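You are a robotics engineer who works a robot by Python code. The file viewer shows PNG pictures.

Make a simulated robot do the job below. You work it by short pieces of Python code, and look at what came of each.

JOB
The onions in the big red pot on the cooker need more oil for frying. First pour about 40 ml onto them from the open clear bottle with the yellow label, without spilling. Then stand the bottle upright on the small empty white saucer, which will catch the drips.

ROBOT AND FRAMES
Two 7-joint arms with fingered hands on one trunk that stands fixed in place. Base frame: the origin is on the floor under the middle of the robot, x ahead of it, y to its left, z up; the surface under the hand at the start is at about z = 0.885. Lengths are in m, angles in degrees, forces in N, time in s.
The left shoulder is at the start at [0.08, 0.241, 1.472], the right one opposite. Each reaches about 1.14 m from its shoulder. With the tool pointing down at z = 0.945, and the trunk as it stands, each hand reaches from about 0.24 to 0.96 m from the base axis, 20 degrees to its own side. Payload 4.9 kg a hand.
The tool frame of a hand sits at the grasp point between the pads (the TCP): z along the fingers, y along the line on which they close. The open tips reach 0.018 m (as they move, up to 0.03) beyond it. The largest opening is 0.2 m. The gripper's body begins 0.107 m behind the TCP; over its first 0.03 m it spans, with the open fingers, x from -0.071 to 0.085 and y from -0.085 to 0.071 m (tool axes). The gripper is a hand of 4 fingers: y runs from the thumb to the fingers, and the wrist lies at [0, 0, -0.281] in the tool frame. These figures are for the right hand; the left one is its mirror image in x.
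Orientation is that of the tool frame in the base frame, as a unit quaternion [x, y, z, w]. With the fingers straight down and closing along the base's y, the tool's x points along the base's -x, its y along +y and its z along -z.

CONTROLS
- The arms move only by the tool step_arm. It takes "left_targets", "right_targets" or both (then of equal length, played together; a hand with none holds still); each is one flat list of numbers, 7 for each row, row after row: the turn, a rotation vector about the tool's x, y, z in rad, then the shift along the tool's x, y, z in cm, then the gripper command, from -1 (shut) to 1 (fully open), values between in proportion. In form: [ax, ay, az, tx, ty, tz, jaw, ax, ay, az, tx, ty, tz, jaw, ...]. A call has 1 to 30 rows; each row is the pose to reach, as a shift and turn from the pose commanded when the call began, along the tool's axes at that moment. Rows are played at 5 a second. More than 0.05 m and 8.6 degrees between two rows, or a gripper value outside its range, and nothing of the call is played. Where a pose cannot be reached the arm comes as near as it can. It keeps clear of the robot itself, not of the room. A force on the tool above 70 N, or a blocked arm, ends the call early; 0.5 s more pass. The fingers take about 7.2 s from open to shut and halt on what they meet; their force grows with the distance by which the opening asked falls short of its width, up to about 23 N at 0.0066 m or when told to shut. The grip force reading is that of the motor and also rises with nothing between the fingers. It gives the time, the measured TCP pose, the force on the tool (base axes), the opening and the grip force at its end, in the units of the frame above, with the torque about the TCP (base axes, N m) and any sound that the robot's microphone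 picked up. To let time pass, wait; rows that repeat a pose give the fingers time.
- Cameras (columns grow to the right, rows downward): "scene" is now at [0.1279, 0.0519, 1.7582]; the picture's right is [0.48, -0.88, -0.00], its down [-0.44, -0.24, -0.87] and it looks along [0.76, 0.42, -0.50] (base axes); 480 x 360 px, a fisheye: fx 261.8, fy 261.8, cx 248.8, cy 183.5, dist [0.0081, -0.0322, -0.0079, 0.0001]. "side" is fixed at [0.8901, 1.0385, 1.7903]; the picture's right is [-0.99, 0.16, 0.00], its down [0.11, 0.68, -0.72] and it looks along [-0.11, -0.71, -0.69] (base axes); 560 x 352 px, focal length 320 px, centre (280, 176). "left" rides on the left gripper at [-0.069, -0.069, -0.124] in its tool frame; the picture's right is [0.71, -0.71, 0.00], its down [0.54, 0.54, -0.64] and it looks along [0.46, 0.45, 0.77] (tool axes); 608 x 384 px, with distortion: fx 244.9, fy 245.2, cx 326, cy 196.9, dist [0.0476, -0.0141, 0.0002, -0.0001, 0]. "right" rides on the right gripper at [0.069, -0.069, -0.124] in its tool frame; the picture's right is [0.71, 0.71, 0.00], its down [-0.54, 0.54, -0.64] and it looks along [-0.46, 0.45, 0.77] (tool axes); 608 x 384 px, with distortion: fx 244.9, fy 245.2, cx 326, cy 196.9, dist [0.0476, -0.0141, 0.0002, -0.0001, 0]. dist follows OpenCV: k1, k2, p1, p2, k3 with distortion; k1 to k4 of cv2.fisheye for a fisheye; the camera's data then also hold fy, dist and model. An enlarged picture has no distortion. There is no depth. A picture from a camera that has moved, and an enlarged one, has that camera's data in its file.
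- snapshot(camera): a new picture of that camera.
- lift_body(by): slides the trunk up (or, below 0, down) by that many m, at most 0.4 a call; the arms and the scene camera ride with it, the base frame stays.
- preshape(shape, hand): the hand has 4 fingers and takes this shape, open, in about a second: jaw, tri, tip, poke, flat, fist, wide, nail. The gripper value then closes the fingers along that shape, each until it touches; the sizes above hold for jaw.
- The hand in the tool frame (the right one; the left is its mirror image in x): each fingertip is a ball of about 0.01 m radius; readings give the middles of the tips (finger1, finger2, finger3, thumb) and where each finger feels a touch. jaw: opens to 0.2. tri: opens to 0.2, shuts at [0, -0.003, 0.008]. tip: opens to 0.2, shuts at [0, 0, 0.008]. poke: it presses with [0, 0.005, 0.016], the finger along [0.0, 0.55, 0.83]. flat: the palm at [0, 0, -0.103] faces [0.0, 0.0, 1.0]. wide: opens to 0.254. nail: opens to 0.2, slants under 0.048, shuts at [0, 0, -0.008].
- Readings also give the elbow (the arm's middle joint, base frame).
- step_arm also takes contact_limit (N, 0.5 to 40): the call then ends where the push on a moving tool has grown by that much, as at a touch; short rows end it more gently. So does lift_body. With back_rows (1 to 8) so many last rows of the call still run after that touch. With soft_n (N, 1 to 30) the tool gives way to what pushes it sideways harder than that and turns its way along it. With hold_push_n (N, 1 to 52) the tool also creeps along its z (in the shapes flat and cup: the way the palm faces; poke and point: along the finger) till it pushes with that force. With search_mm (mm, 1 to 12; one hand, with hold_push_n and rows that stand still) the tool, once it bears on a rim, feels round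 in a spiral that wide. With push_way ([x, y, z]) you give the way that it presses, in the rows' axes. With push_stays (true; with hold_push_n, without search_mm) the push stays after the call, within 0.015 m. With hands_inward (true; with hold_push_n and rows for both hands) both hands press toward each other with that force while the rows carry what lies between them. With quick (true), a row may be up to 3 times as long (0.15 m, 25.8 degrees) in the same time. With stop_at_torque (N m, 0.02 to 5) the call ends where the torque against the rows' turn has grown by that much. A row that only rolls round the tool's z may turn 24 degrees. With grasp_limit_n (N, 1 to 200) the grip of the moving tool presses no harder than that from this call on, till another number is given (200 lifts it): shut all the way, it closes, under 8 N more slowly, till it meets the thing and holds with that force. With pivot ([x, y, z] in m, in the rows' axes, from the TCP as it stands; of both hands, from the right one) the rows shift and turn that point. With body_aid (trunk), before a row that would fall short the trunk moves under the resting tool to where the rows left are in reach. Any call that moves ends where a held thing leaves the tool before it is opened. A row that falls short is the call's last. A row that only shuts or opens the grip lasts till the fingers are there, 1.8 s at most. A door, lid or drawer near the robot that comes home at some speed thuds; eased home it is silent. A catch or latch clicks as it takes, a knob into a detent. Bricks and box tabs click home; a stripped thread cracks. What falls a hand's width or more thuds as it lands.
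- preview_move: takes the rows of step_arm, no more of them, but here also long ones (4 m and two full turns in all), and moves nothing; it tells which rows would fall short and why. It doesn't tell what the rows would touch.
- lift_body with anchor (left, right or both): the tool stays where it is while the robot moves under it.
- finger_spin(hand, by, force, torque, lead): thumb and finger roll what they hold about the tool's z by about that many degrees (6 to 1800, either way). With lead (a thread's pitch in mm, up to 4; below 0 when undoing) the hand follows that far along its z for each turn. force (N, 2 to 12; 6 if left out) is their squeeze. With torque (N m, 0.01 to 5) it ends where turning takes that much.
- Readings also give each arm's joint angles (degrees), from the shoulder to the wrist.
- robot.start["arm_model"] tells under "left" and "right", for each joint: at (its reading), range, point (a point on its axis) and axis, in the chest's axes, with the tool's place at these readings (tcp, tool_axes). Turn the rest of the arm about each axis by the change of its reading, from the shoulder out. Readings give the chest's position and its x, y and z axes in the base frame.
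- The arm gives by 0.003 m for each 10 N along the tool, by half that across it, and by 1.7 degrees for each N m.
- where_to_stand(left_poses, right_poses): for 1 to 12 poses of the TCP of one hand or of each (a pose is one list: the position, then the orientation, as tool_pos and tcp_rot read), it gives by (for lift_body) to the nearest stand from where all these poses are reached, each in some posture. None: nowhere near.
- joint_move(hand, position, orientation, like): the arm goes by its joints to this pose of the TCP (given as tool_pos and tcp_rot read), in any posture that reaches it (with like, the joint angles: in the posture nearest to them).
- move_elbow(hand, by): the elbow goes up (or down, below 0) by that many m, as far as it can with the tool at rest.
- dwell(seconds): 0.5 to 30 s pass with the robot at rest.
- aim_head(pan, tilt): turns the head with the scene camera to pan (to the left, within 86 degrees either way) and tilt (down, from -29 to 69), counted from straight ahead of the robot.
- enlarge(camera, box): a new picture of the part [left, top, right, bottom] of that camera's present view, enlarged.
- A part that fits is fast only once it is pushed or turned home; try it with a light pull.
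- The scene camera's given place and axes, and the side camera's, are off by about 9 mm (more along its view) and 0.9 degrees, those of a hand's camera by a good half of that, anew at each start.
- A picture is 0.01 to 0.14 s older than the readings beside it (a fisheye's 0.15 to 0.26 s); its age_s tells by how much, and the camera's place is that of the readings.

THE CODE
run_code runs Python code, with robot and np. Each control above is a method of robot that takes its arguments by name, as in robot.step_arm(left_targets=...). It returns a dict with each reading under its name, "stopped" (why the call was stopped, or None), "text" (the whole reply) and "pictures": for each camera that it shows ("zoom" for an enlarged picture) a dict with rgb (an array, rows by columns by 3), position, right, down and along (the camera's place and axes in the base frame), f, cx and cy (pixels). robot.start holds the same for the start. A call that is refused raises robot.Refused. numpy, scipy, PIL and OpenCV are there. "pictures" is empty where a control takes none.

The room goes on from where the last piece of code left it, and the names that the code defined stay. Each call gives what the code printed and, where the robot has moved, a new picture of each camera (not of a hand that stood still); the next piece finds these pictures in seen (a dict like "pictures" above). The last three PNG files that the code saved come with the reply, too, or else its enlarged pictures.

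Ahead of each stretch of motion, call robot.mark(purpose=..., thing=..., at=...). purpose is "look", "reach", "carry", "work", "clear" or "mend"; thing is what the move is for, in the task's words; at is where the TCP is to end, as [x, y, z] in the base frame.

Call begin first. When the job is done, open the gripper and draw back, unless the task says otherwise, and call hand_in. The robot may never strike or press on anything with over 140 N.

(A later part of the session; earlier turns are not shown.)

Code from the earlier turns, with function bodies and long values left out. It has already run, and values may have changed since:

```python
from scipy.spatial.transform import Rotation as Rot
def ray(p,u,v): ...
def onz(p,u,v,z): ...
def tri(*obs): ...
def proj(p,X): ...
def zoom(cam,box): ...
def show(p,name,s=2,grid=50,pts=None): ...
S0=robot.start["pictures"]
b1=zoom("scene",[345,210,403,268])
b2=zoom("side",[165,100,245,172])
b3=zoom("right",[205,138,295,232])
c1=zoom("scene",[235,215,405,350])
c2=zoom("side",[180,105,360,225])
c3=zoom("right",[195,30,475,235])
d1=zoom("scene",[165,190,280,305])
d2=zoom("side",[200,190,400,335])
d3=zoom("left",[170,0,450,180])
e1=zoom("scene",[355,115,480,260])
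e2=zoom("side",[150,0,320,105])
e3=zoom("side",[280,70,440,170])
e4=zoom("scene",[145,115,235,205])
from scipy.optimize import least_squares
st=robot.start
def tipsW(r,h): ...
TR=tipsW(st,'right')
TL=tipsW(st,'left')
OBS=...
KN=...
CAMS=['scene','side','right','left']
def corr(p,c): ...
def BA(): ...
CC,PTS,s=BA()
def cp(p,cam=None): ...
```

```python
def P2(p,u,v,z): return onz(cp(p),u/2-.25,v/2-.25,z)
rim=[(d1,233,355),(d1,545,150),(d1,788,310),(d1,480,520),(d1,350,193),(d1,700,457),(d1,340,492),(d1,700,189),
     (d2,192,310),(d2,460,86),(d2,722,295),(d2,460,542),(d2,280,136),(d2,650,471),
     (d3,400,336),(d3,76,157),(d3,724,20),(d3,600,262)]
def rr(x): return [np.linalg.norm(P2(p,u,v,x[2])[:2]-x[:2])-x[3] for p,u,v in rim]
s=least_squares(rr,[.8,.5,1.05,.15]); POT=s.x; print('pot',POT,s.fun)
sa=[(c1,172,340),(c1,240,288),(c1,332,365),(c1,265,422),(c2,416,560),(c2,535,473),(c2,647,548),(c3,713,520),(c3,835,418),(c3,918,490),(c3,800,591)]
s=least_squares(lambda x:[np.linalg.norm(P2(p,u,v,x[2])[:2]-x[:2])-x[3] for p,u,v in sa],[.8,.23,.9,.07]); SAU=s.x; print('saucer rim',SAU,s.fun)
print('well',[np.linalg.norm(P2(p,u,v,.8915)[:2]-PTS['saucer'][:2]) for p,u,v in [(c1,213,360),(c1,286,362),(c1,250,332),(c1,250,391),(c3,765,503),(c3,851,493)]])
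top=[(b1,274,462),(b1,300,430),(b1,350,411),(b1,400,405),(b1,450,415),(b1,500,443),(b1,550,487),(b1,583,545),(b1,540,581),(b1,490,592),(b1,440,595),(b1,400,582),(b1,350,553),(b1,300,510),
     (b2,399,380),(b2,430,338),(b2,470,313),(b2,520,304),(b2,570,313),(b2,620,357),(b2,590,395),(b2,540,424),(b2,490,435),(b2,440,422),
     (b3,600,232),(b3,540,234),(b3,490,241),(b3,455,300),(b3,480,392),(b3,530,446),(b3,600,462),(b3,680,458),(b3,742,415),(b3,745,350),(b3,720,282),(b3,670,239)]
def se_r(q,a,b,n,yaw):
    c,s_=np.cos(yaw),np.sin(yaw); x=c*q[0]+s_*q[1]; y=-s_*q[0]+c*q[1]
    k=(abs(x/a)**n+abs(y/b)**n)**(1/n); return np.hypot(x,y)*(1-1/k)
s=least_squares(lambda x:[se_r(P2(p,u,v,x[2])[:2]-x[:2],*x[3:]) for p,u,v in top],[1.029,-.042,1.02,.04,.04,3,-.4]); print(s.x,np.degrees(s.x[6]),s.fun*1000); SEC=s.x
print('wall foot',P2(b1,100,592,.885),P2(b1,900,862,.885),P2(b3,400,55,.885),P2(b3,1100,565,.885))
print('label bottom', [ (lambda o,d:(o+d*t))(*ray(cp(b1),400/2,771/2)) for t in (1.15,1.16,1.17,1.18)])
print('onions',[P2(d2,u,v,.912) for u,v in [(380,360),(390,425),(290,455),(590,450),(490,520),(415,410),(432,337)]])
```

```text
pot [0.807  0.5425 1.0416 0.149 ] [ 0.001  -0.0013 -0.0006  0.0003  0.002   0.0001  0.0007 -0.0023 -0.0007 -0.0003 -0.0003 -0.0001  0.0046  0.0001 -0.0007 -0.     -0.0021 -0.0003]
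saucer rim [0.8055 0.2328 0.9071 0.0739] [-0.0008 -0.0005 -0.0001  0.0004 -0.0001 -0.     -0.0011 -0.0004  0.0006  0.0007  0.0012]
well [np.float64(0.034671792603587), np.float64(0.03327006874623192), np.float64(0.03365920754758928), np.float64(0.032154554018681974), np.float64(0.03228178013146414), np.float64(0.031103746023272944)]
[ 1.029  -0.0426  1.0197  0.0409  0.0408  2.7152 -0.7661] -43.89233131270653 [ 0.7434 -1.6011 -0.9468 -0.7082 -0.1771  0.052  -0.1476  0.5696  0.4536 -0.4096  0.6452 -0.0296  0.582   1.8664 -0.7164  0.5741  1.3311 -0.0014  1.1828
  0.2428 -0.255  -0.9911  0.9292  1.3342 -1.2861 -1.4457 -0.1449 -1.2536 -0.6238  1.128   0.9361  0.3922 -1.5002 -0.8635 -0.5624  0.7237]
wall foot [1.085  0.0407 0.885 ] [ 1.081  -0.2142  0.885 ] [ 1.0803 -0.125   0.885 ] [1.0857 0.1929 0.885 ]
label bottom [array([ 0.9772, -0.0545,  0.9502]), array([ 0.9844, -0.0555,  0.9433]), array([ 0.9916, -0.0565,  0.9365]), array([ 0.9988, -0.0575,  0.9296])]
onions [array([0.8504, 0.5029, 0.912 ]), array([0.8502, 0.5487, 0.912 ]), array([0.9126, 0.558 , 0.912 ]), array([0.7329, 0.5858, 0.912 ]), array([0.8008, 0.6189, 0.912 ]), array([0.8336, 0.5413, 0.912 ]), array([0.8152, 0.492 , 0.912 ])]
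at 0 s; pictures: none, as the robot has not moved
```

```python
Z0=.885
def sec(a,n,yaw,N=72):
    t=np.linspace(0,2*np.pi,N,endpoint=False); r=a/(np.abs(np.cos(t))**n+np.abs(np.sin(t))**n)**(1/n)
    return np.stack([r*np.cos(t+yaw),r*np.sin(t+yaw)],1)
BX=np.array([1.029,-.0426])
def ringpts(h,a,n): return np.c_[sec(a,n,SEC[6])+BX,np.full(72,Z0+h)]
# silhouette points -> height and distance from axis
def sil(p,u,v):
    o,d=ray(cp(p),u/2-.25,v/2-.25); t=((BX-o[:2])@d[:2])/(d[:2]@d[:2]); P=o+t*d
    return round(P[2]-Z0,4),round(float(np.linalg.norm(P[:2]-BX)),4),round(np.degrees(np.arctan2(d[1],d[0])))
for q in [(b1,196,735),(b1,228,610),(b1,290,405),(b1,303,358),(b1,325,318),(b1,400,262),(b1,452,226),(b1,570,262),(b1,598,335),(b1,620,400),(b1,621,445),(b1,583,555),(b1,528,700),(b1,472,838),
          (b2,378,290),(b2,385,240),(b2,425,155),(b2,505,142),(b2,560,198),(b2,603,255),(b2,625,365),(b2,650,500),(b2,664,592),(b2,456,620),(b2,438,540),(b2,400,390)]:
    print(q[1:],sil(*q))
M=np.vstack([ringpts(*a) for a in [(0.002,.038,2.7),(.057,.041,2.7),(.1347,.041,2.7),(.185,.041,2.7),(.247,.017,2),(.27,.0155,2)]])
show(cp(b1),'b1.png',pts=M,grid=0);show(cp(b2),'b2.png',pts=M,grid=0);show(cp(b3),'b3.png',pts=M,grid=0)
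```

```text
(196, 735) (np.float64(-0.0017), 0.0431, -4)
(228, 610) (np.float64(0.0589), 0.0448, -4)
(290, 405) (np.float64(0.1524), 0.0448, -4)
(303, 358) (np.float64(0.1725), 0.0452, -4)
(325, 318) (np.float64(0.1906), 0.0425, -4)
(400, 262) (np.float64(0.2201), 0.0271, -5)
(452, 226) (np.float64(0.239), 0.0166, -6)
(570, 262) (np.float64(0.2401), 0.0161, -8)
(598, 335) (np.float64(0.2181), 0.0293, -9)
(620, 400) (np.float64(0.1982), 0.0405, -9)
(621, 445) (np.float64(0.1824), 0.0449, -10)
(583, 555) (np.float64(0.1364), 0.0458, -10)
(528, 700) (np.float64(0.0714), 0.0458, -10)
(472, 838) (np.float64(0.0045), 0.0449, -10)
(378, 290) (np.float64(0.1832), 0.0433, -80)
(385, 240) (np.float64(0.205), 0.0363, -81)
(425, 155) (np.float64(0.2391), 0.0143, -82)
(505, 142) (np.float64(0.2392), 0.0163, -83)
(560, 198) (np.float64(0.2108), 0.0329, -84)
(603, 255) (np.float64(0.1819), 0.0454, -85)
(625, 365) (np.float64(0.1272), 0.0462, -85)
(650, 500) (np.float64(0.0556), 0.0465, -85)
(664, 592) (np.float64(0.0038), 0.0453, -85)
(456, 620) (np.float64(0.0103), 0.0442, -80)
(438, 540) (np.float64(0.0551), 0.0436, -80)
(400, 390) (np.float64(0.1342), 0.0442, -80)
at 0 s; pictures: b1.png, b2.png, b3.png
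```

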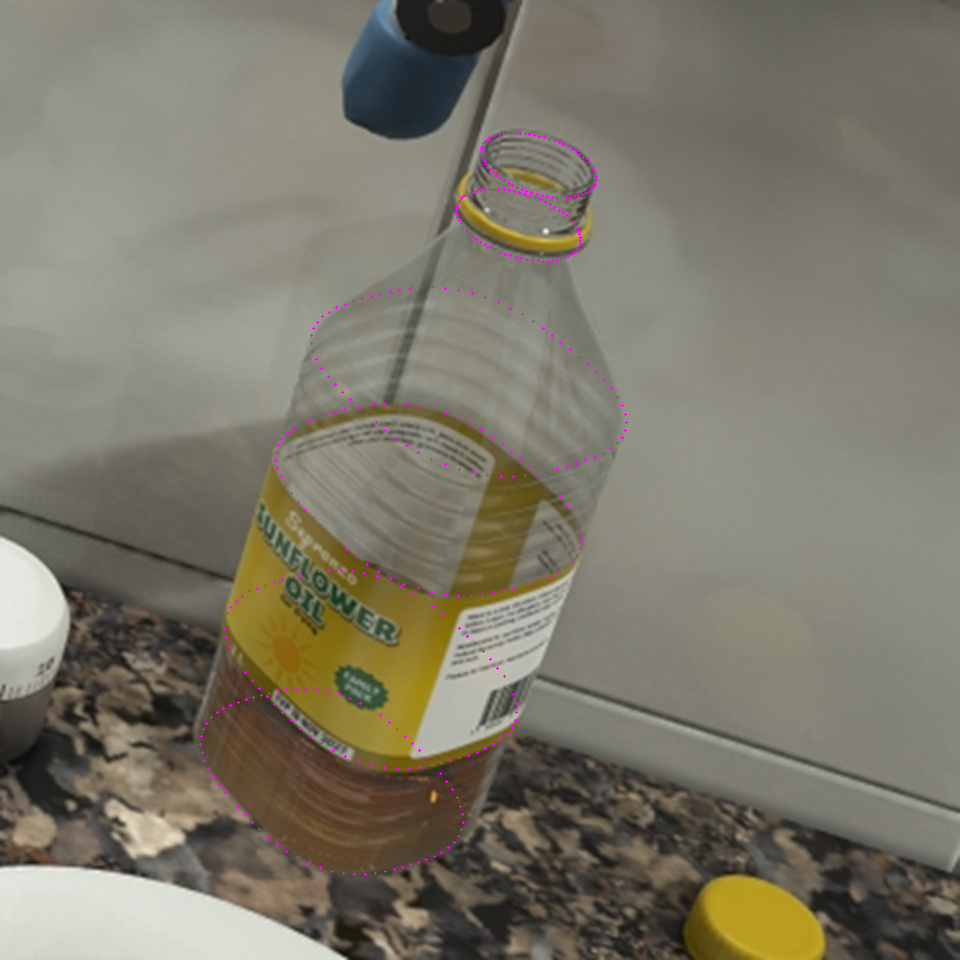

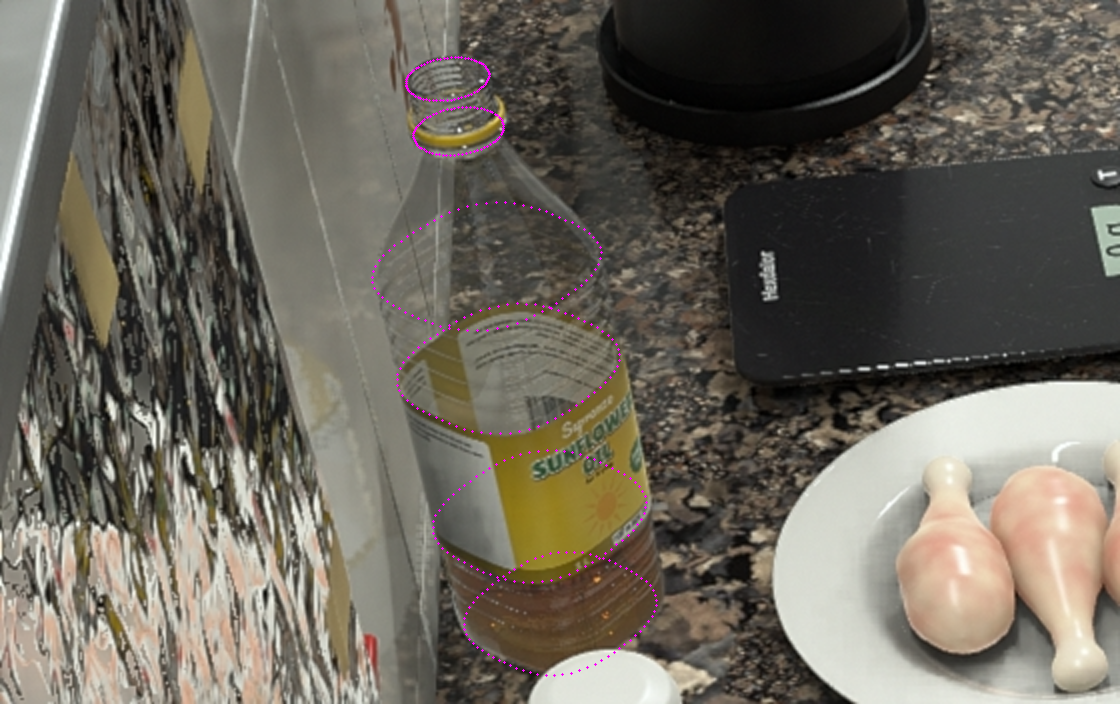

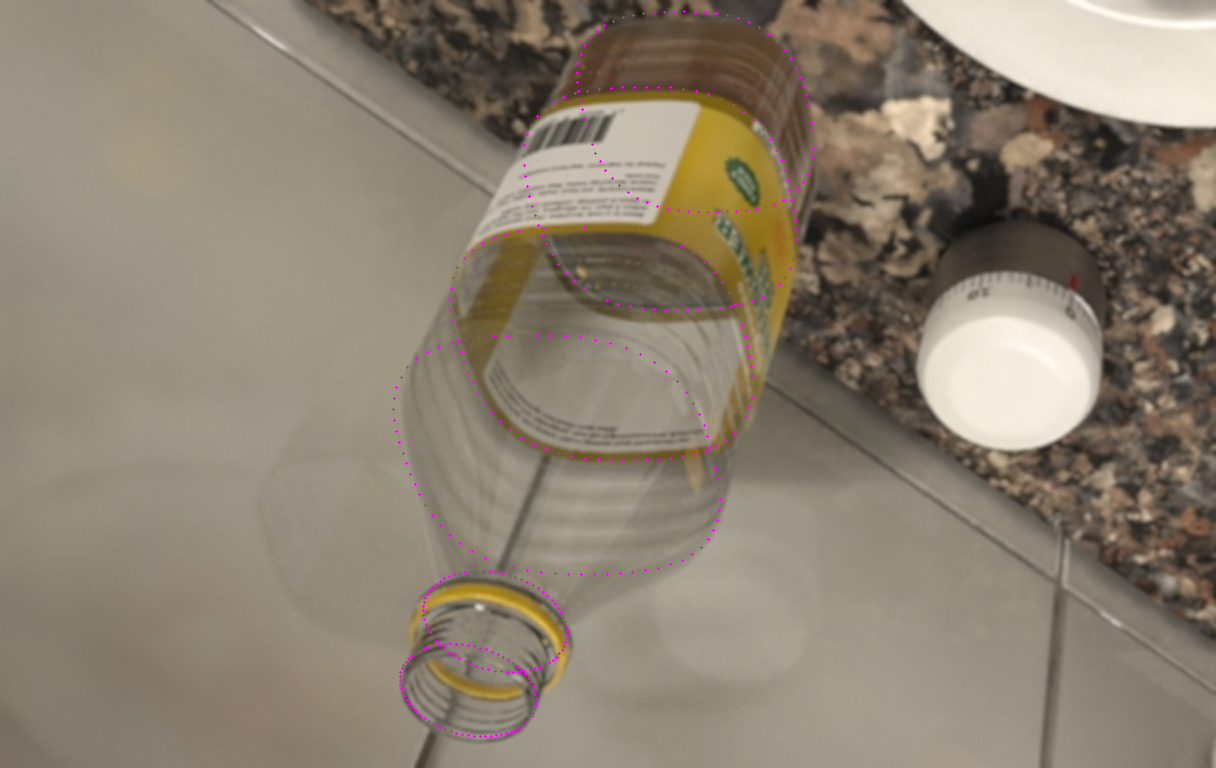

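```python
def zat(cam,P,hw,base=None):
    p=base or robot.snapshot(camera=cam)["pictures"][cam]
    u,v=proj(corr(p,CC[cam]),P)[0]; H,W=p['rgb'].shape[:2]
    hh=hw if cam=='scene' else hw*H/W
    z=zoom(cam,[max(0,u-hw),max(0,v-hh),min(W,u+hw),min(H,v+hh)]); z=corr(z,CC[cam]); z['cam']=cam; return z
P=[*BX,Z0+.04]
f1=zat('scene',P,16);f2=zat('side',P,26);f3=zat('right',P,34)
show(f1,'b1.png',grid=0);show(f2,'b2.png',grid=0);show(f3,'b3.png',grid=0)
```

```text
at 0 s; pictures: b1.png, b2.png, b3.png
```

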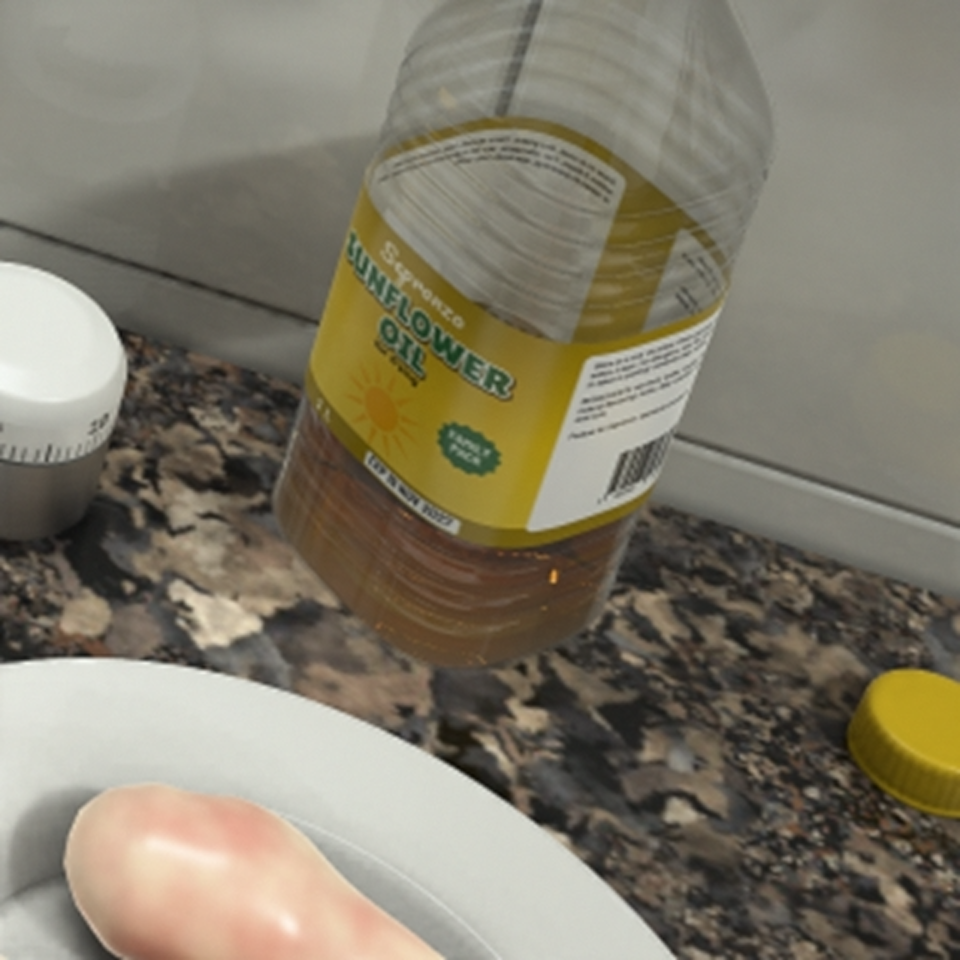

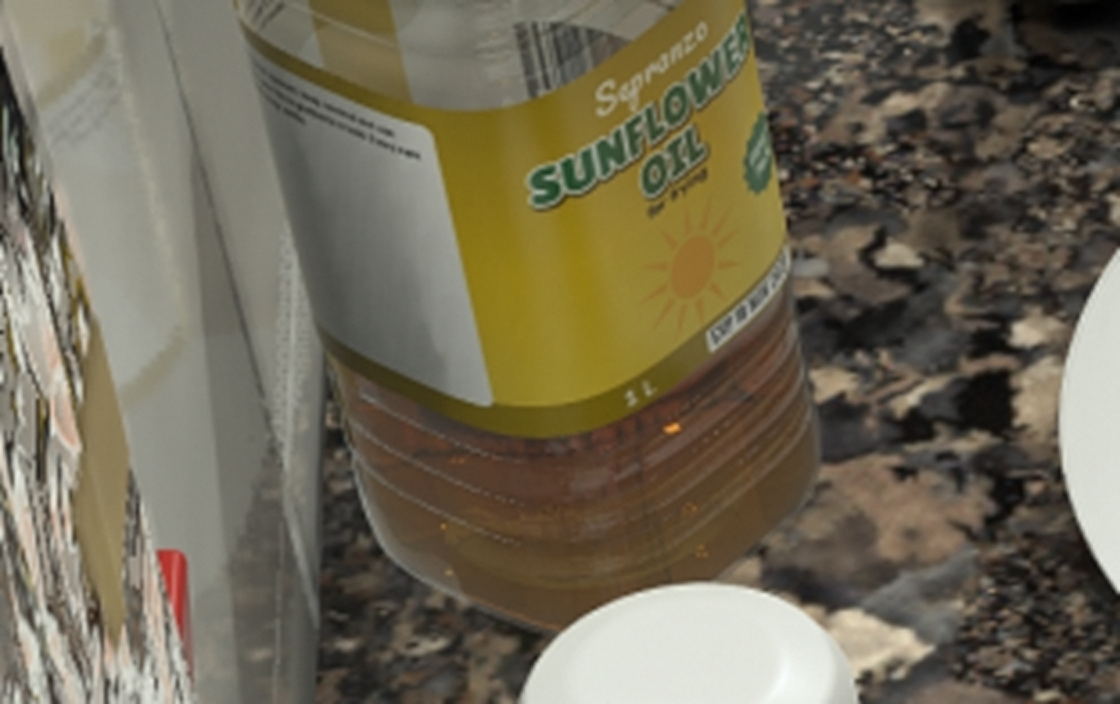

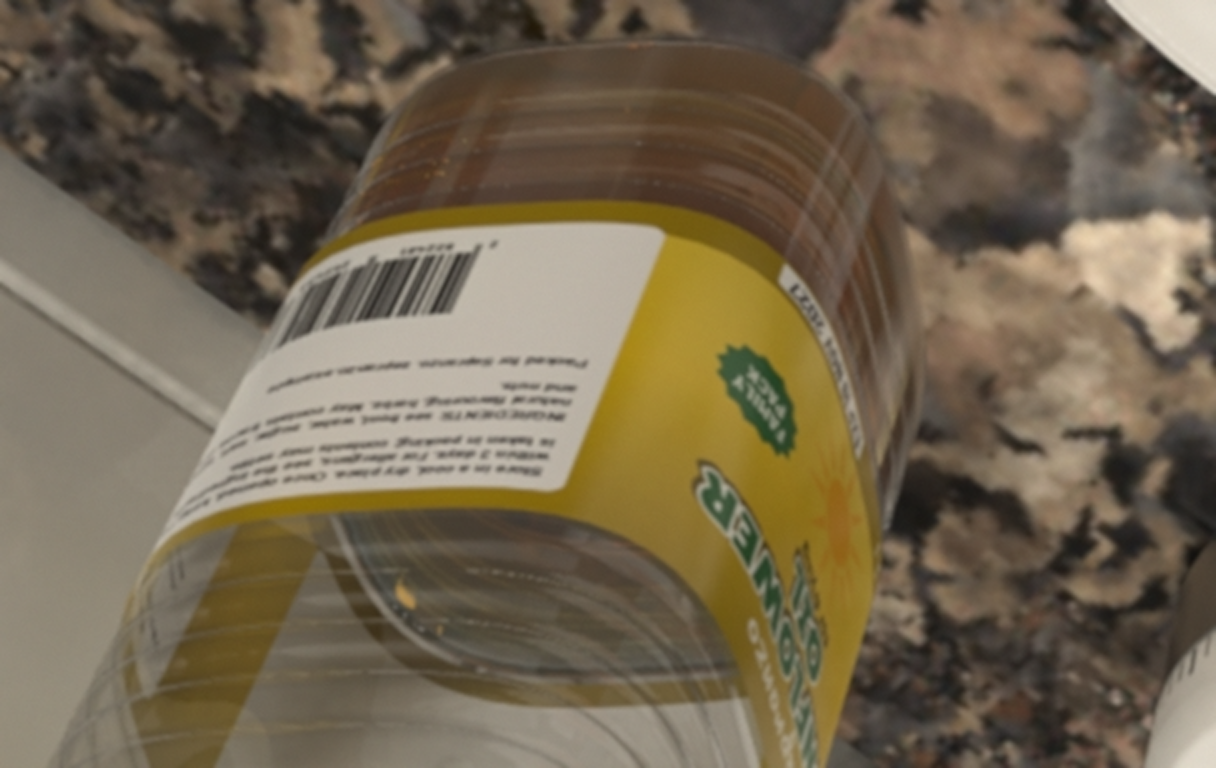

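```python
from scipy.spatial.transform import Slerp
print('timer r',[np.linalg.norm(P2(b3,u,v,.938)[:2]-PTS['timer'][:2]) for u,v in[(918,360),(1102,360)]])
print('drumstick',tri((cp(c1),520/2,398/2),(cp(c2),417/2,322/2),(cp(c3),540/2,358/2)))
print('pot handle',tri((cp(d1),812/2,490/2),(cp(d2),460/2,50/2)))
def Rg(yaw,pitch):
    y,p=np.radians([yaw,pitch]); z=np.array([np.cos(p),0,-np.sin(p)]); cam=np.array([0,-1.,0]); o=np.cross(z,cam)
    x=(cam+o)/2**.5; yy=(-cam+o)/2**.5
    return Rot.from_euler('z',y)*Rot.from_matrix(np.stack([x,yy,z],1))
CMD=[np.array(st['right_tool_pos']),Rot.from_quat(st['right_tcp_rot'])]
def rows(poses):
    out=[]
    for p,R,j in poses: out+=list((CMD[1].inv()*R).as_rotvec())+list(100*CMD[1].inv().apply(np.array(p)-CMD[0]))+[j]
    return [float(v) for v in out]
def play(poses,**k):
    r=robot.step_arm(right_targets=rows(poses),**k)
    if r['stopped']: CMD[:]=[np.array(r['right_tool_pos']),Rot.from_quat(r['right_tcp_rot'])]; print('STOPPED',r['stopped'])
    else: CMD[:]=[np.array(poses[-1][0],float),poses[-1][1]]
    return r
PITCH=12; RG=Rg(3,PITCH); HG=.113
PG=np.array([*BX,Z0+HG])-RG.apply([0,0,.005])
def bpose(lip,yaw,tilt):
    B=Rot.from_euler('z',yaw,degrees=True)*Rot.from_euler('x',-tilt,degrees=True)
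    return np.array(lip)-B.apply([0.005,.015,.27-HG]),B*Rg(0,PITCH)
for yw in (10,25):
    ps=[([.925,-.048,1.045],RG,.7),(PG,RG,.7),(PG+[-.03,0,.14],RG,.7),([.88,.2,1.17],Rg(yw,PITCH),.7),(*bpose([.855,.46,1.27],yw,50),.7),(*bpose([.855,.51,1.125],yw,95),.7),([.82,.23,1.15],Rg(yw,PITCH),.7),([.80,.23,1.005],Rg(yw,PITCH),.7)]
    print(robot.preview_move(right_targets=rows(ps))['text'])
print(np.degrees((CMD[1].inv()*RG).magnitude()),RG.as_matrix())
```

```text
timer r [np.float64(0.031597339416046186), np.float64(0.031096611313452403)]
drumstick (array([0.8571, 0.0061, 0.9186]), [0.0007, 0.0006, 0.0006])
pot handle (array([0.7743, 0.3501, 1.0262]), [0.0026, 0.0026])
every row is in reach
right fingertips at the last pose, as now bent (base frame): [[0.805, 0.151, 0.93], [0.778, 0.303, 0.93], [0.809, 0.308, 1.081], [0.836, 0.156, 1.081]]
every row is in reach
right fingertips at the last pose, as now bent (base frame): [[0.825, 0.155, 0.93], [0.76, 0.295, 0.93], [0.788, 0.308, 1.081], [0.854, 0.168, 1.081]]
89.59597918317743 [[-0.1098 -0.1838  0.9768]
 [-0.7138  0.6984  0.0512]
 [-0.6917 -0.6917 -0.2079]]
at 0 s; pictures: scene, side
```

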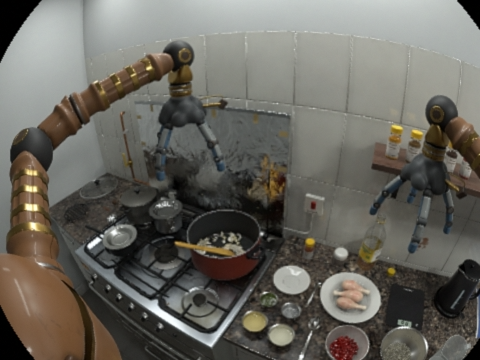

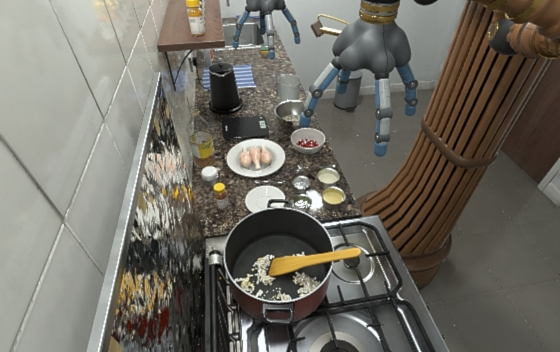

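```python
AM=st['arm_model']['right']; CH=np.array(st['chest position']); CA=np.array(st['chest axes']).T
def fk(q):
    R=np.eye(3);t=np.zeros(3);pts=[]
    for a,p,ax,qq in zip(AM['at'],AM['point'],AM['axis'],q):
        p=np.array(p);pts.append(CH+CA@(R@p+t)); Rj=Rot.from_rotvec(np.radians(qq-a)*np.array(ax)/np.linalg.norm(ax)).as_matrix()
        t=R@(p-Rj@p)+t; R=R@Rj
    return CH+CA@(R@np.array(AM['tcp'])+t),Rot.from_matrix(CA@R@np.array(AM['tool_axes']).T),pts
def ik(p,R,q0):
    def f(q):
        pp,RR,_=fk(q); return np.r_[(pp-p)*1000,(R.inv()*RR).as_rotvec()*300,(q-q0)*.02]
    return least_squares(f,q0).x
print(fk(st['right_joint angles'])[0])
for yw in (10,25):
    q=np.array(st['right_joint angles']); prev=CMD
    ps=[([.925,-.048,1.045],RG,.7),(PG,RG,.7),(PG+[-.03,0,.14],RG,.7),([.88,.2,1.17],Rg(yw,PITCH),.7),(*bpose([.855,.46,1.27],yw,50),.7),(*bpose([.855,.51,1.125],yw,95),.7),([.82,.23,1.15],Rg(yw,PITCH),.7),([.80,.23,1.005],Rg(yw,PITCH),.7)]
    for p,R,j in ps:
        for t in np.linspace(0,1,6)[1:]:
            q=ik(np.array(prev[0])*(1-t)+np.array(p)*t,Slerp([0,1],Rot.concatenate([prev[1],R]))(t),q)
        prev=(p,R); pts=fk(q)[2]; print(np.round(q),pts[3],pts[5])
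```

```text
[ 0.7353 -0.0921  1.3682]
[  25.   69. -115.   82.  -20.  -61.  -22.] [ 0.4688 -0.382   1.2954] [ 0.6508 -0.0625  1.1033]
[  12.   66. -111.   52.  -23.  -45.  -13.] [ 0.4813 -0.2873  1.2743] [ 0.7499 -0.0573  1.0574]
[  22.   77. -110.   78.   -9.  -55.  -26.] [ 0.4964 -0.3672  1.359 ] [ 0.7199 -0.0573  1.1974]
[   4.   77. -106.   82.   -5.  -69.  -31.] [ 0.515  -0.2299  1.3592] [0.6096 0.1522 1.2283]
[ -24.   81. -115.   53.   10.  -74.  -72.] [ 0.4674 -0.0296  1.3869] [0.5945 0.3275 1.2181]
[ -40.   74. -125.   23.   12.  -67. -109.] [0.3826 0.057  1.3245] [0.5965 0.3659 1.1486]
[   2.   72. -103.   86.   -9.  -76.  -33.] [ 0.5023 -0.2145  1.3201] [0.5496 0.1822 1.2083]
[  -3.   62. -109.   73.  -18.  -72.  -23.] [ 0.466  -0.1836  1.2483] [0.5296 0.1822 1.0633]
[  25.   69. -115.   82.  -20.  -61.  -22.] [ 0.4688 -0.382   1.2954] [ 0.6508 -0.0625  1.1033]
[  12.   66. -111.   52.  -23.  -45.  -13.] [ 0.4813 -0.2873  1.2743] [ 0.7499 -0.0573  1.0574]
[  22.   77. -110.   78.   -9.  -55.  -26.] [ 0.4964 -0.3672  1.359 ] [ 0.7199 -0.0573  1.1974]
[  11.   79. -109.   86.  -10.  -52.  -29.] [ 0.5164 -0.2869  1.3748] [0.6312 0.0839 1.2283]
[ -18.   85. -122.   58.    4.  -58.  -66.] [ 0.4923 -0.073   1.4107] [0.6376 0.2645 1.2181]
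[ -32.   79. -135.   34.    6.  -56.  -98.] [0.4332 0.0114 1.3552] [0.6426 0.3039 1.1486]
[  10.   75. -108.   91.  -12.  -60.  -32.] [ 0.5082 -0.2748  1.3392] [0.5712 0.1139 1.2083]
[   6.   63. -113.   79.  -26.  -57.  -22.] [ 0.4742 -0.2456  1.2556] [0.5512 0.1139 1.0633]
at 0 s; pictures: none, as the robot has not moved
```

```python
def ease(t): return t*t*(3-2*t)
def bez(P,t):
    P=[np.array(p,float) for p in P]
    while len(P)>1: P=[a*(1-t)+b*t for a,b in zip(P[:-1],P[1:])]
    return P[0]
def sl(A,B,t): return A*Rot.from_rotvec((A.inv()*B).as_rotvec()*t)
def brief(r): print('\n'.join(l for l in r['text'].split('\n') if not l.startswith('left')))
PRE=np.array([.925,-.048,1.04]); N=19
ps=[(bez([CMD[0],[.775,-.056,1.11],PRE],ease(i/N)),sl(CMD[1],RG,ease(i/N)),1-.3*min(1,i/12)) for i in range(1,N+1)]
robot.mark(purpose="reach",thing="open clear bottle with the yellow label",at=[float(v) for v in PG])
r=play(ps); brief(r)
```

```text
time_s: 4.9
right_tool_pos: [0.9234, -0.051, 1.0407]
right_tcp_rot: [-0.316, 0.71, -0.223, 0.588]
right_wrist_force: [0.7, 0.2, -0.2]
right_torque: [0.03, -0.02, 0.0]
right_gripper_width: 0.1695
right_grasp_force: 0.1
right_shape: jaw
right_fingertips: [[0.0952, -0.0007, 0.0084], [0.0004, 0.0952, 0.0075], [-0.0954, -0.0002, 0.0079], [0.0004, -0.0955, 0.0083]]
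right_joint angles: [22.9, 74.9, -122.1, 83.8, -16.6, -63.8, -14.0]
right_elbow: [0.4859, -0.377, 1.3339]
right joints allow a turn about the tool's z of: [360.0, -180.0]
trunk travel left (down, up): [-0.49, 0.35]
chest position: [0.0071, 0.0024, 1.4706]
chest axes: [[1.0, 0.0, -0.0048], [0.0, 1.0, -0.0017], [0.0048, 0.0017, 1.0]]
head pan, tilt: [28.8, 29.6]
at 5 s; pictures: scene, right, side
```

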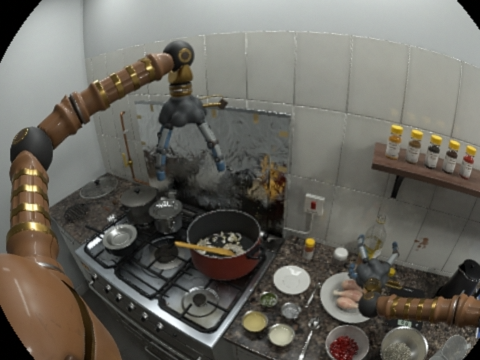

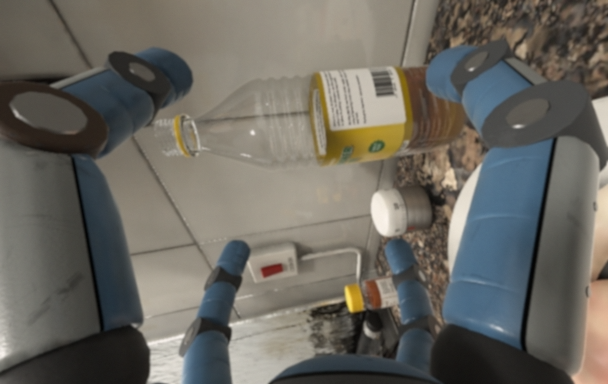

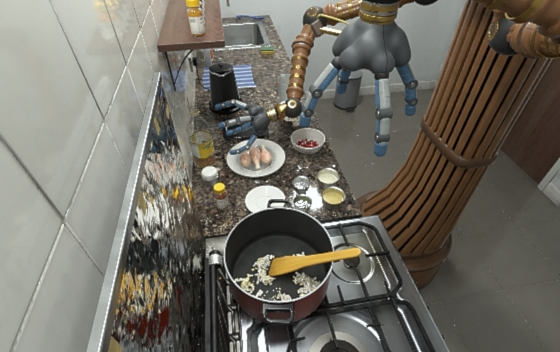

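```python
print(CMD[0],CMD[1].as_quat())
g1=zoom('right',[150,30,480,240]); g1['cam']='right'
g2=zoom('right',[350,55,480,165]); g2['cam']='right'
M=np.vstack([ringpts(*a) for a in [(0.002,.038,2.7),(.057,.041,2.7),(.1347,.041,2.7),(.18,.041,2.7),(.2533,.018,2),(.27,.0155,2)]]+[tipsW(r,'right'),PTS['timer'][None],PTS['jar'][None]])
show(cp(g1),'b1.png',pts=M);show(g2,'b2.png',grid=0)
g3=zat('side',[.95,-.04,1.02],70); show(g3,'b3.png',pts=M,grid=0)
```

```text
[ 0.925 -0.048  1.04 ] [-0.3161  0.71   -0.2255  0.5875]
at 5 s; pictures: b1.png, b2.png, b3.png
```

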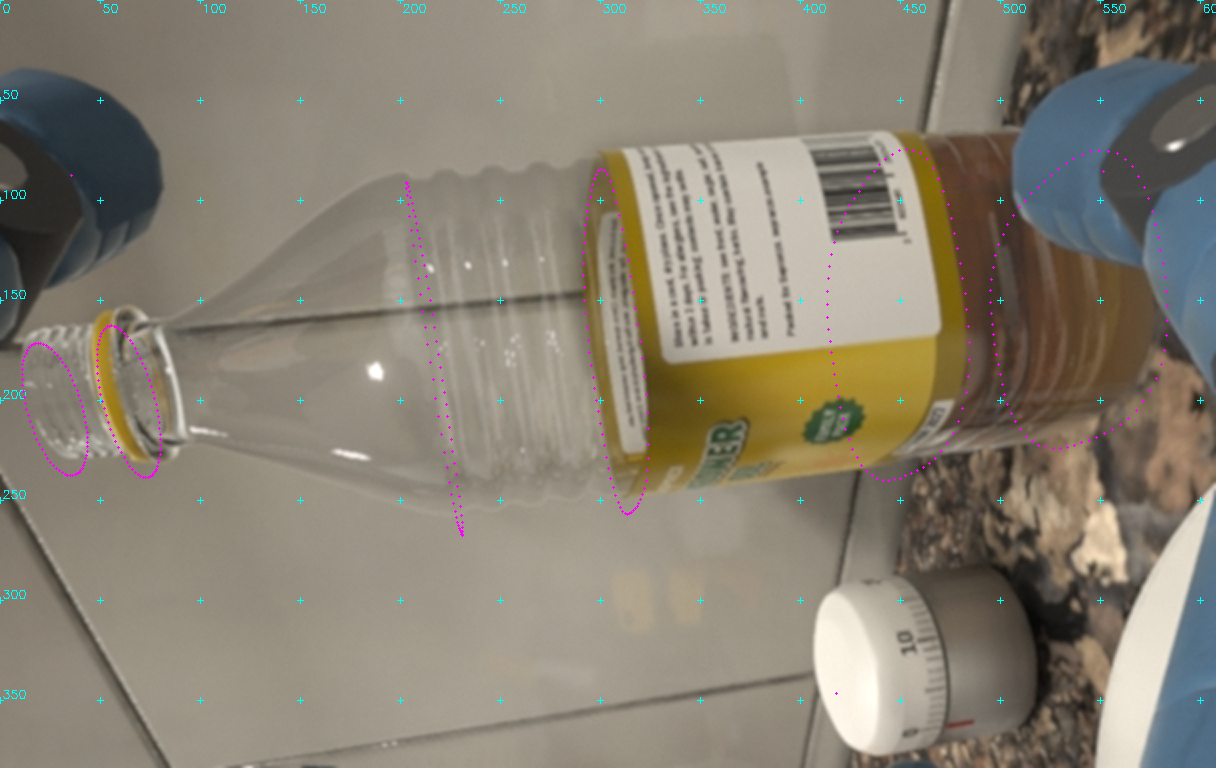

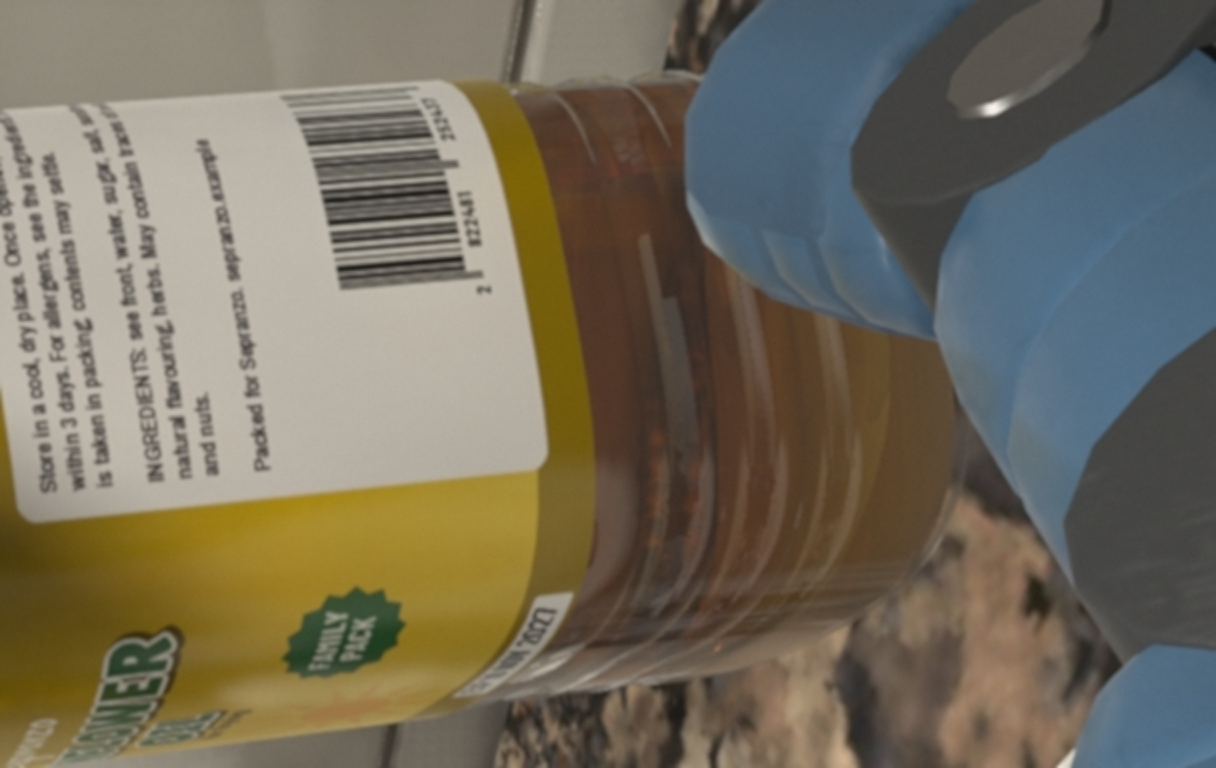

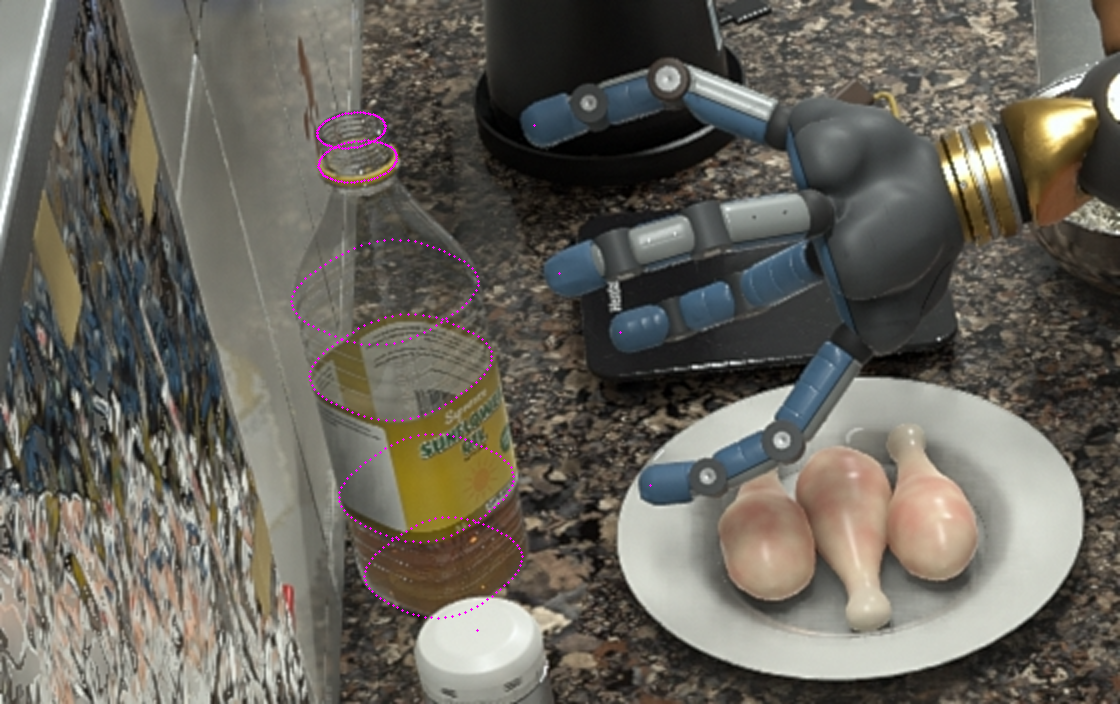

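```python
def raw(p):
    q=dict(p)
    for k in('position','right','down','along'): q[k]=S0['side'][k]
    return q
OBS['ring'].append((g1,124,384)); OBS['mouth'].append((g1,52,392)); OBS['timer'].append((g1,843,668))
OBS['fam']=[(b1,361,688),(b2,640,455),(b3,742,181),(g1,834,421)]
OBS['wc1']=[(b1,463,609),(b3,655,224),(g1,663,363)]
OBS['wc2']=[(b1,410,758),(b3,702,103),(g1,941,332)]
T=tipsW(r,'right'); g3r=raw(g3)
KN+=[(g3r,626,332,T[0]),(g3r,654,485,T[1]),(g3r,562,274,T[2]),(g3r,538,124,T[3])]
CC,PTS,s=BA()
for n in CAMS: print(n,np.degrees(CC[n][:3]),CC[n][3:])
for n in ('mouth','ring','timer','fam','wc1','wc2','saucer','cap','spat'): print(n,PTS[n],tri(*[(cp(p),u/2-.25,v/2-.25) for p,u,v in OBS[n]])[1])
print(s.fun[-48:].reshape(-1,3)*2)
s=least_squares(lambda x:[se_r(P2(p,u,v,x[2])[:2]-x[:2],*x[3:]) for p,u,v in top],SEC); SEC=s.x; print(SEC)
s=least_squares(rr,[.8,.5,1.05,.15]); POT=s.x; print('pot',POT)
```

```text
scene [-0.2402  0.2332  1.0247] [0.0008 0.0067 0.0289]
side [0.3676 0.3632 0.8521] [ 0.0015 -0.0013 -0.0007]
right [ 0.2539 -0.0712  0.5018] [ 0.0062 -0.0014  0.0036]
left [ 0.0117 -0.5099 -0.3766] [-0.0017 -0.0008  0.0005]
mouth [ 1.0311 -0.0425  1.1568] [0.0004, 0.001, 0.0004, 0.0004]
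ring [ 1.0302 -0.0432  1.1401] [0.0005, 0.0005, 0.0002, 0.0004]
timer [1.0079 0.0792 0.9467] [0.0022, 0.0011, 0.001, 0.0017]
fam [ 0.9864 -0.0373  0.9742] [0.0003, 0.0012, 0.0009, 0.0005]
wc1 [ 0.9882 -0.0566  1.0169] [0.0006, 0.0006, 0.0003]
wc2 [ 0.988  -0.0569  0.9507] [0.0004, 0.0003, 0.0001]
saucer [0.8097 0.2328 0.8912] [0.001, 0.0003, 0.0008]
cap [ 1.0172 -0.1686  0.9025] [0.0004, 0.0004]
spat [0.6149 0.625  1.0995] [0.0006, 0.0005, 0.0006]
[[-0.2547  0.5633 -0.5507]
 [-1.1194 -0.5777 -1.6897]
 [-1.1551  0.9087 -2.5092]
 [-0.9841  0.6161 -1.973 ]
 [ 1.5847 -0.5754  0.5556]
 [-0.1607 -0.3123  0.7834]
 [-0.5033  0.047  -0.0784]
 [ 0.1287 -0.358   0.9742]
 [ 0.3205 -0.4314  0.4978]
 [ 0.2611  0.0589 -0.2476]
 [-0.1524  0.2008 -0.1369]
 [-0.2465 -0.5178  1.0755]
 [ 0.5139  0.0919 -0.1097]
 [-1.3493  0.3549 -0.4863]
 [-1.0552  0.2297 -0.4251]
 [-0.2151  0.7099 -1.2161]]
[ 1.0316 -0.0431  1.0208  0.0411  0.0408  2.7154 -0.7675]
pot [0.8108 0.5436 1.0423 0.1494]
at 5 s; pictures: none, as the robot has not moved
```

```python
BX=np.array([1.031,-.043]); PITCH=8; RG=Rg(3,PITCH)
PG=np.array([1.037,-.042,Z0+HG]); N=9
ps=[(bez([CMD[0],[.985,-.045,1.008],PG],ease(i/N)),sl(CMD[1],RG,ease(i/N)),.68) for i in range(1,N+1)]
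robot.mark(purpose="reach",thing="open clear bottle with the yellow label",at=[float(v) for v in PG])
r=play(ps); brief(r)
if not r['stopped'] and np.linalg.norm(r['right_wrist_force'])<3 and np.linalg.norm(np.array(r['right_tool_pos'])-PG)<.006:
    r=play([(PG,RG,-1)],grasp_limit_n=15); brief(r)
g3=zat('side',[1.0,-.04,1.02],60); show(g3,'b3.png',grid=0)
```

```text
time_s: 7.3
right_tool_pos: [1.0372, -0.0442, 1.0013]
right_tcp_rot: [-0.308, 0.689, -0.234, 0.614]
right_wrist_force: [-0.8, -0.4, -0.1]
right_torque: [0.02, -0.04, 0.02]
right_gripper_width: 0.169
right_grasp_force: 0.0
right_shape: jaw
right_fingertips: [[0.0938, 0.0, 0.0077], [0.0002, 0.0941, 0.0082], [-0.094, -0.0002, 0.0079], [0.0005, -0.0937, 0.0086]]
right_joint angles: [8.9, 67.6, -118.7, 48.1, -25.4, -47.4, -2.0]
right_elbow: [0.4894, -0.2689, 1.2856]
right joints allow a turn about the tool's z of: [200.0, -180.0]
trunk travel left (down, up): [-0.49, 0.35]
chest position: [0.0077, 0.0037, 1.4732]
chest axes: [[1.0, 0.0, -0.0051], [0.0, 1.0, -0.002], [0.0051, 0.002, 1.0]]
head pan, tilt: [28.8, 29.6]
time_s: 11.1
right_tool_pos: [1.0375, -0.0438, 1.0016]
right_tcp_rot: [-0.306, 0.689, -0.235, 0.614]
right_wrist_force: [0.5, 0.0, -0.9]
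right_mean force: [-0.08, 0.14, 0.0]
right_torque: [0.03, 0.02, -0.02]
right_gripper_width: 0.1017
right_grasp_force: 15.0
right_shape: jaw
right_fingertips: [[0.0618, -0.0023, 0.0079], [-0.0038, 0.0651, 0.0082], [-0.0535, 0.0024, 0.0063], [0.0005, -0.0565, 0.0061]]
right_touch: [[0.0574, 0.0009, 0.0071], [0.0014, 0.06, 0.0076], [-0.0671, -0.0046, -0.0181], [-0.004, -0.0588, -0.0168]]
right_joint angles: [8.9, 67.7, -118.7, 48.2, -25.3, -47.5, -2.1]
right_elbow: [0.4894, -0.2689, 1.2856]
right joints allow a turn about the tool's z of: [210.0, -180.0]
trunk travel left (down, up): [-0.49, 0.35]
chest position: [0.0082, 0.0034, 1.4719]
chest axes: [[1.0, 0.0, -0.0055], [0.0, 1.0, -0.002], [0.0055, 0.002, 1.0]]
head pan, tilt: [28.8, 29.6]
at 11 s; pictures: scene, right, side, b3.png
```

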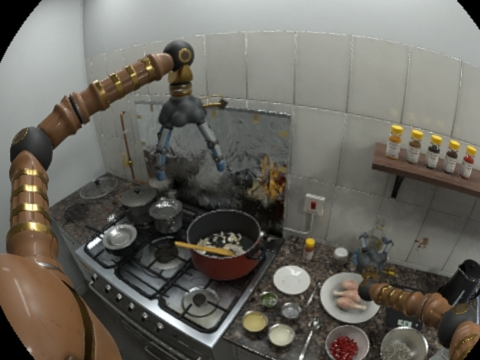

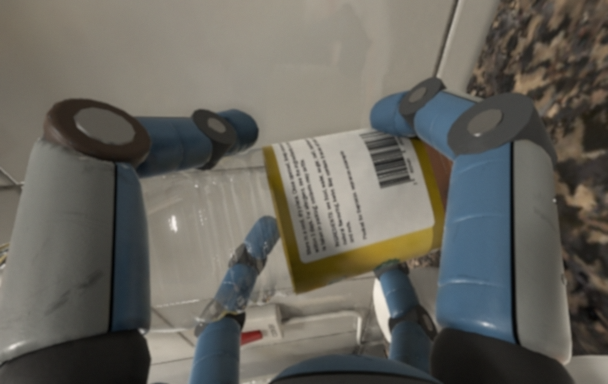

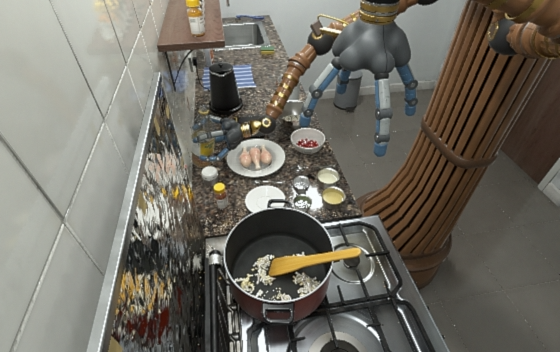

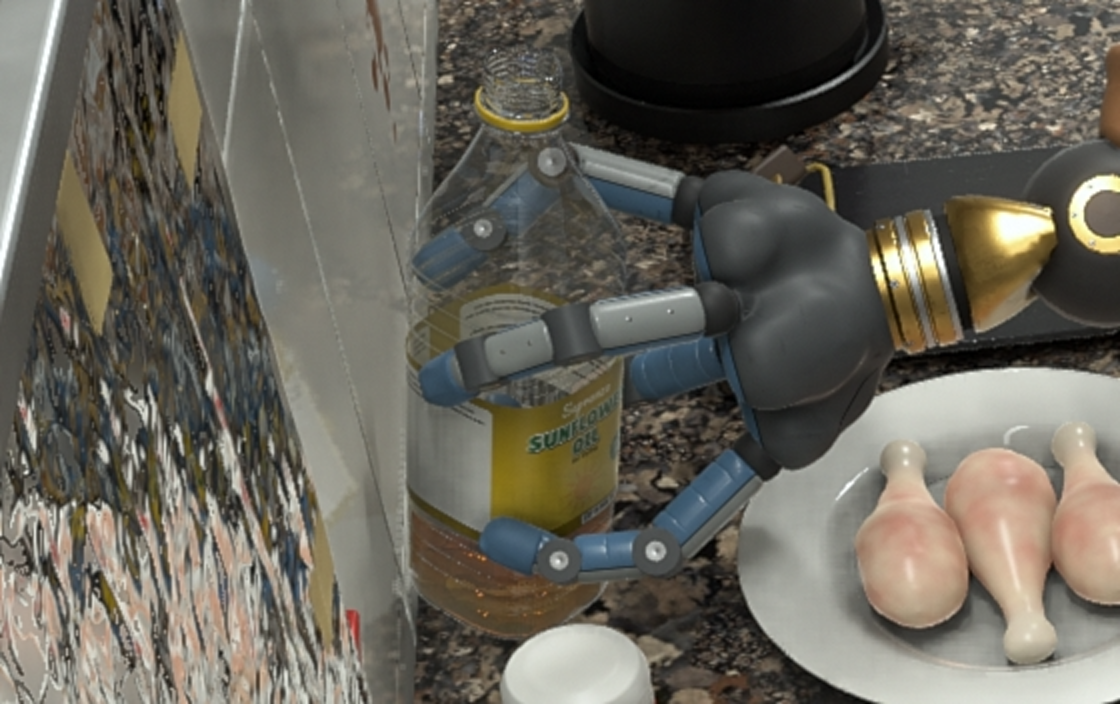

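```python
rG=r
h1=zat('scene',[1.02,-.043,1.03],30); h2=zat('side',[1.02,-.043,1.03],60); h3=zoom('right',[130,60,490,330]); h3['cam']='right'; h3=cp(h3)
show(h1,'b1.png');show(h2,'b2.png');show(h3,'b3.png')
```

```text
at 11 s; pictures: b1.png, b2.png, b3.png
```

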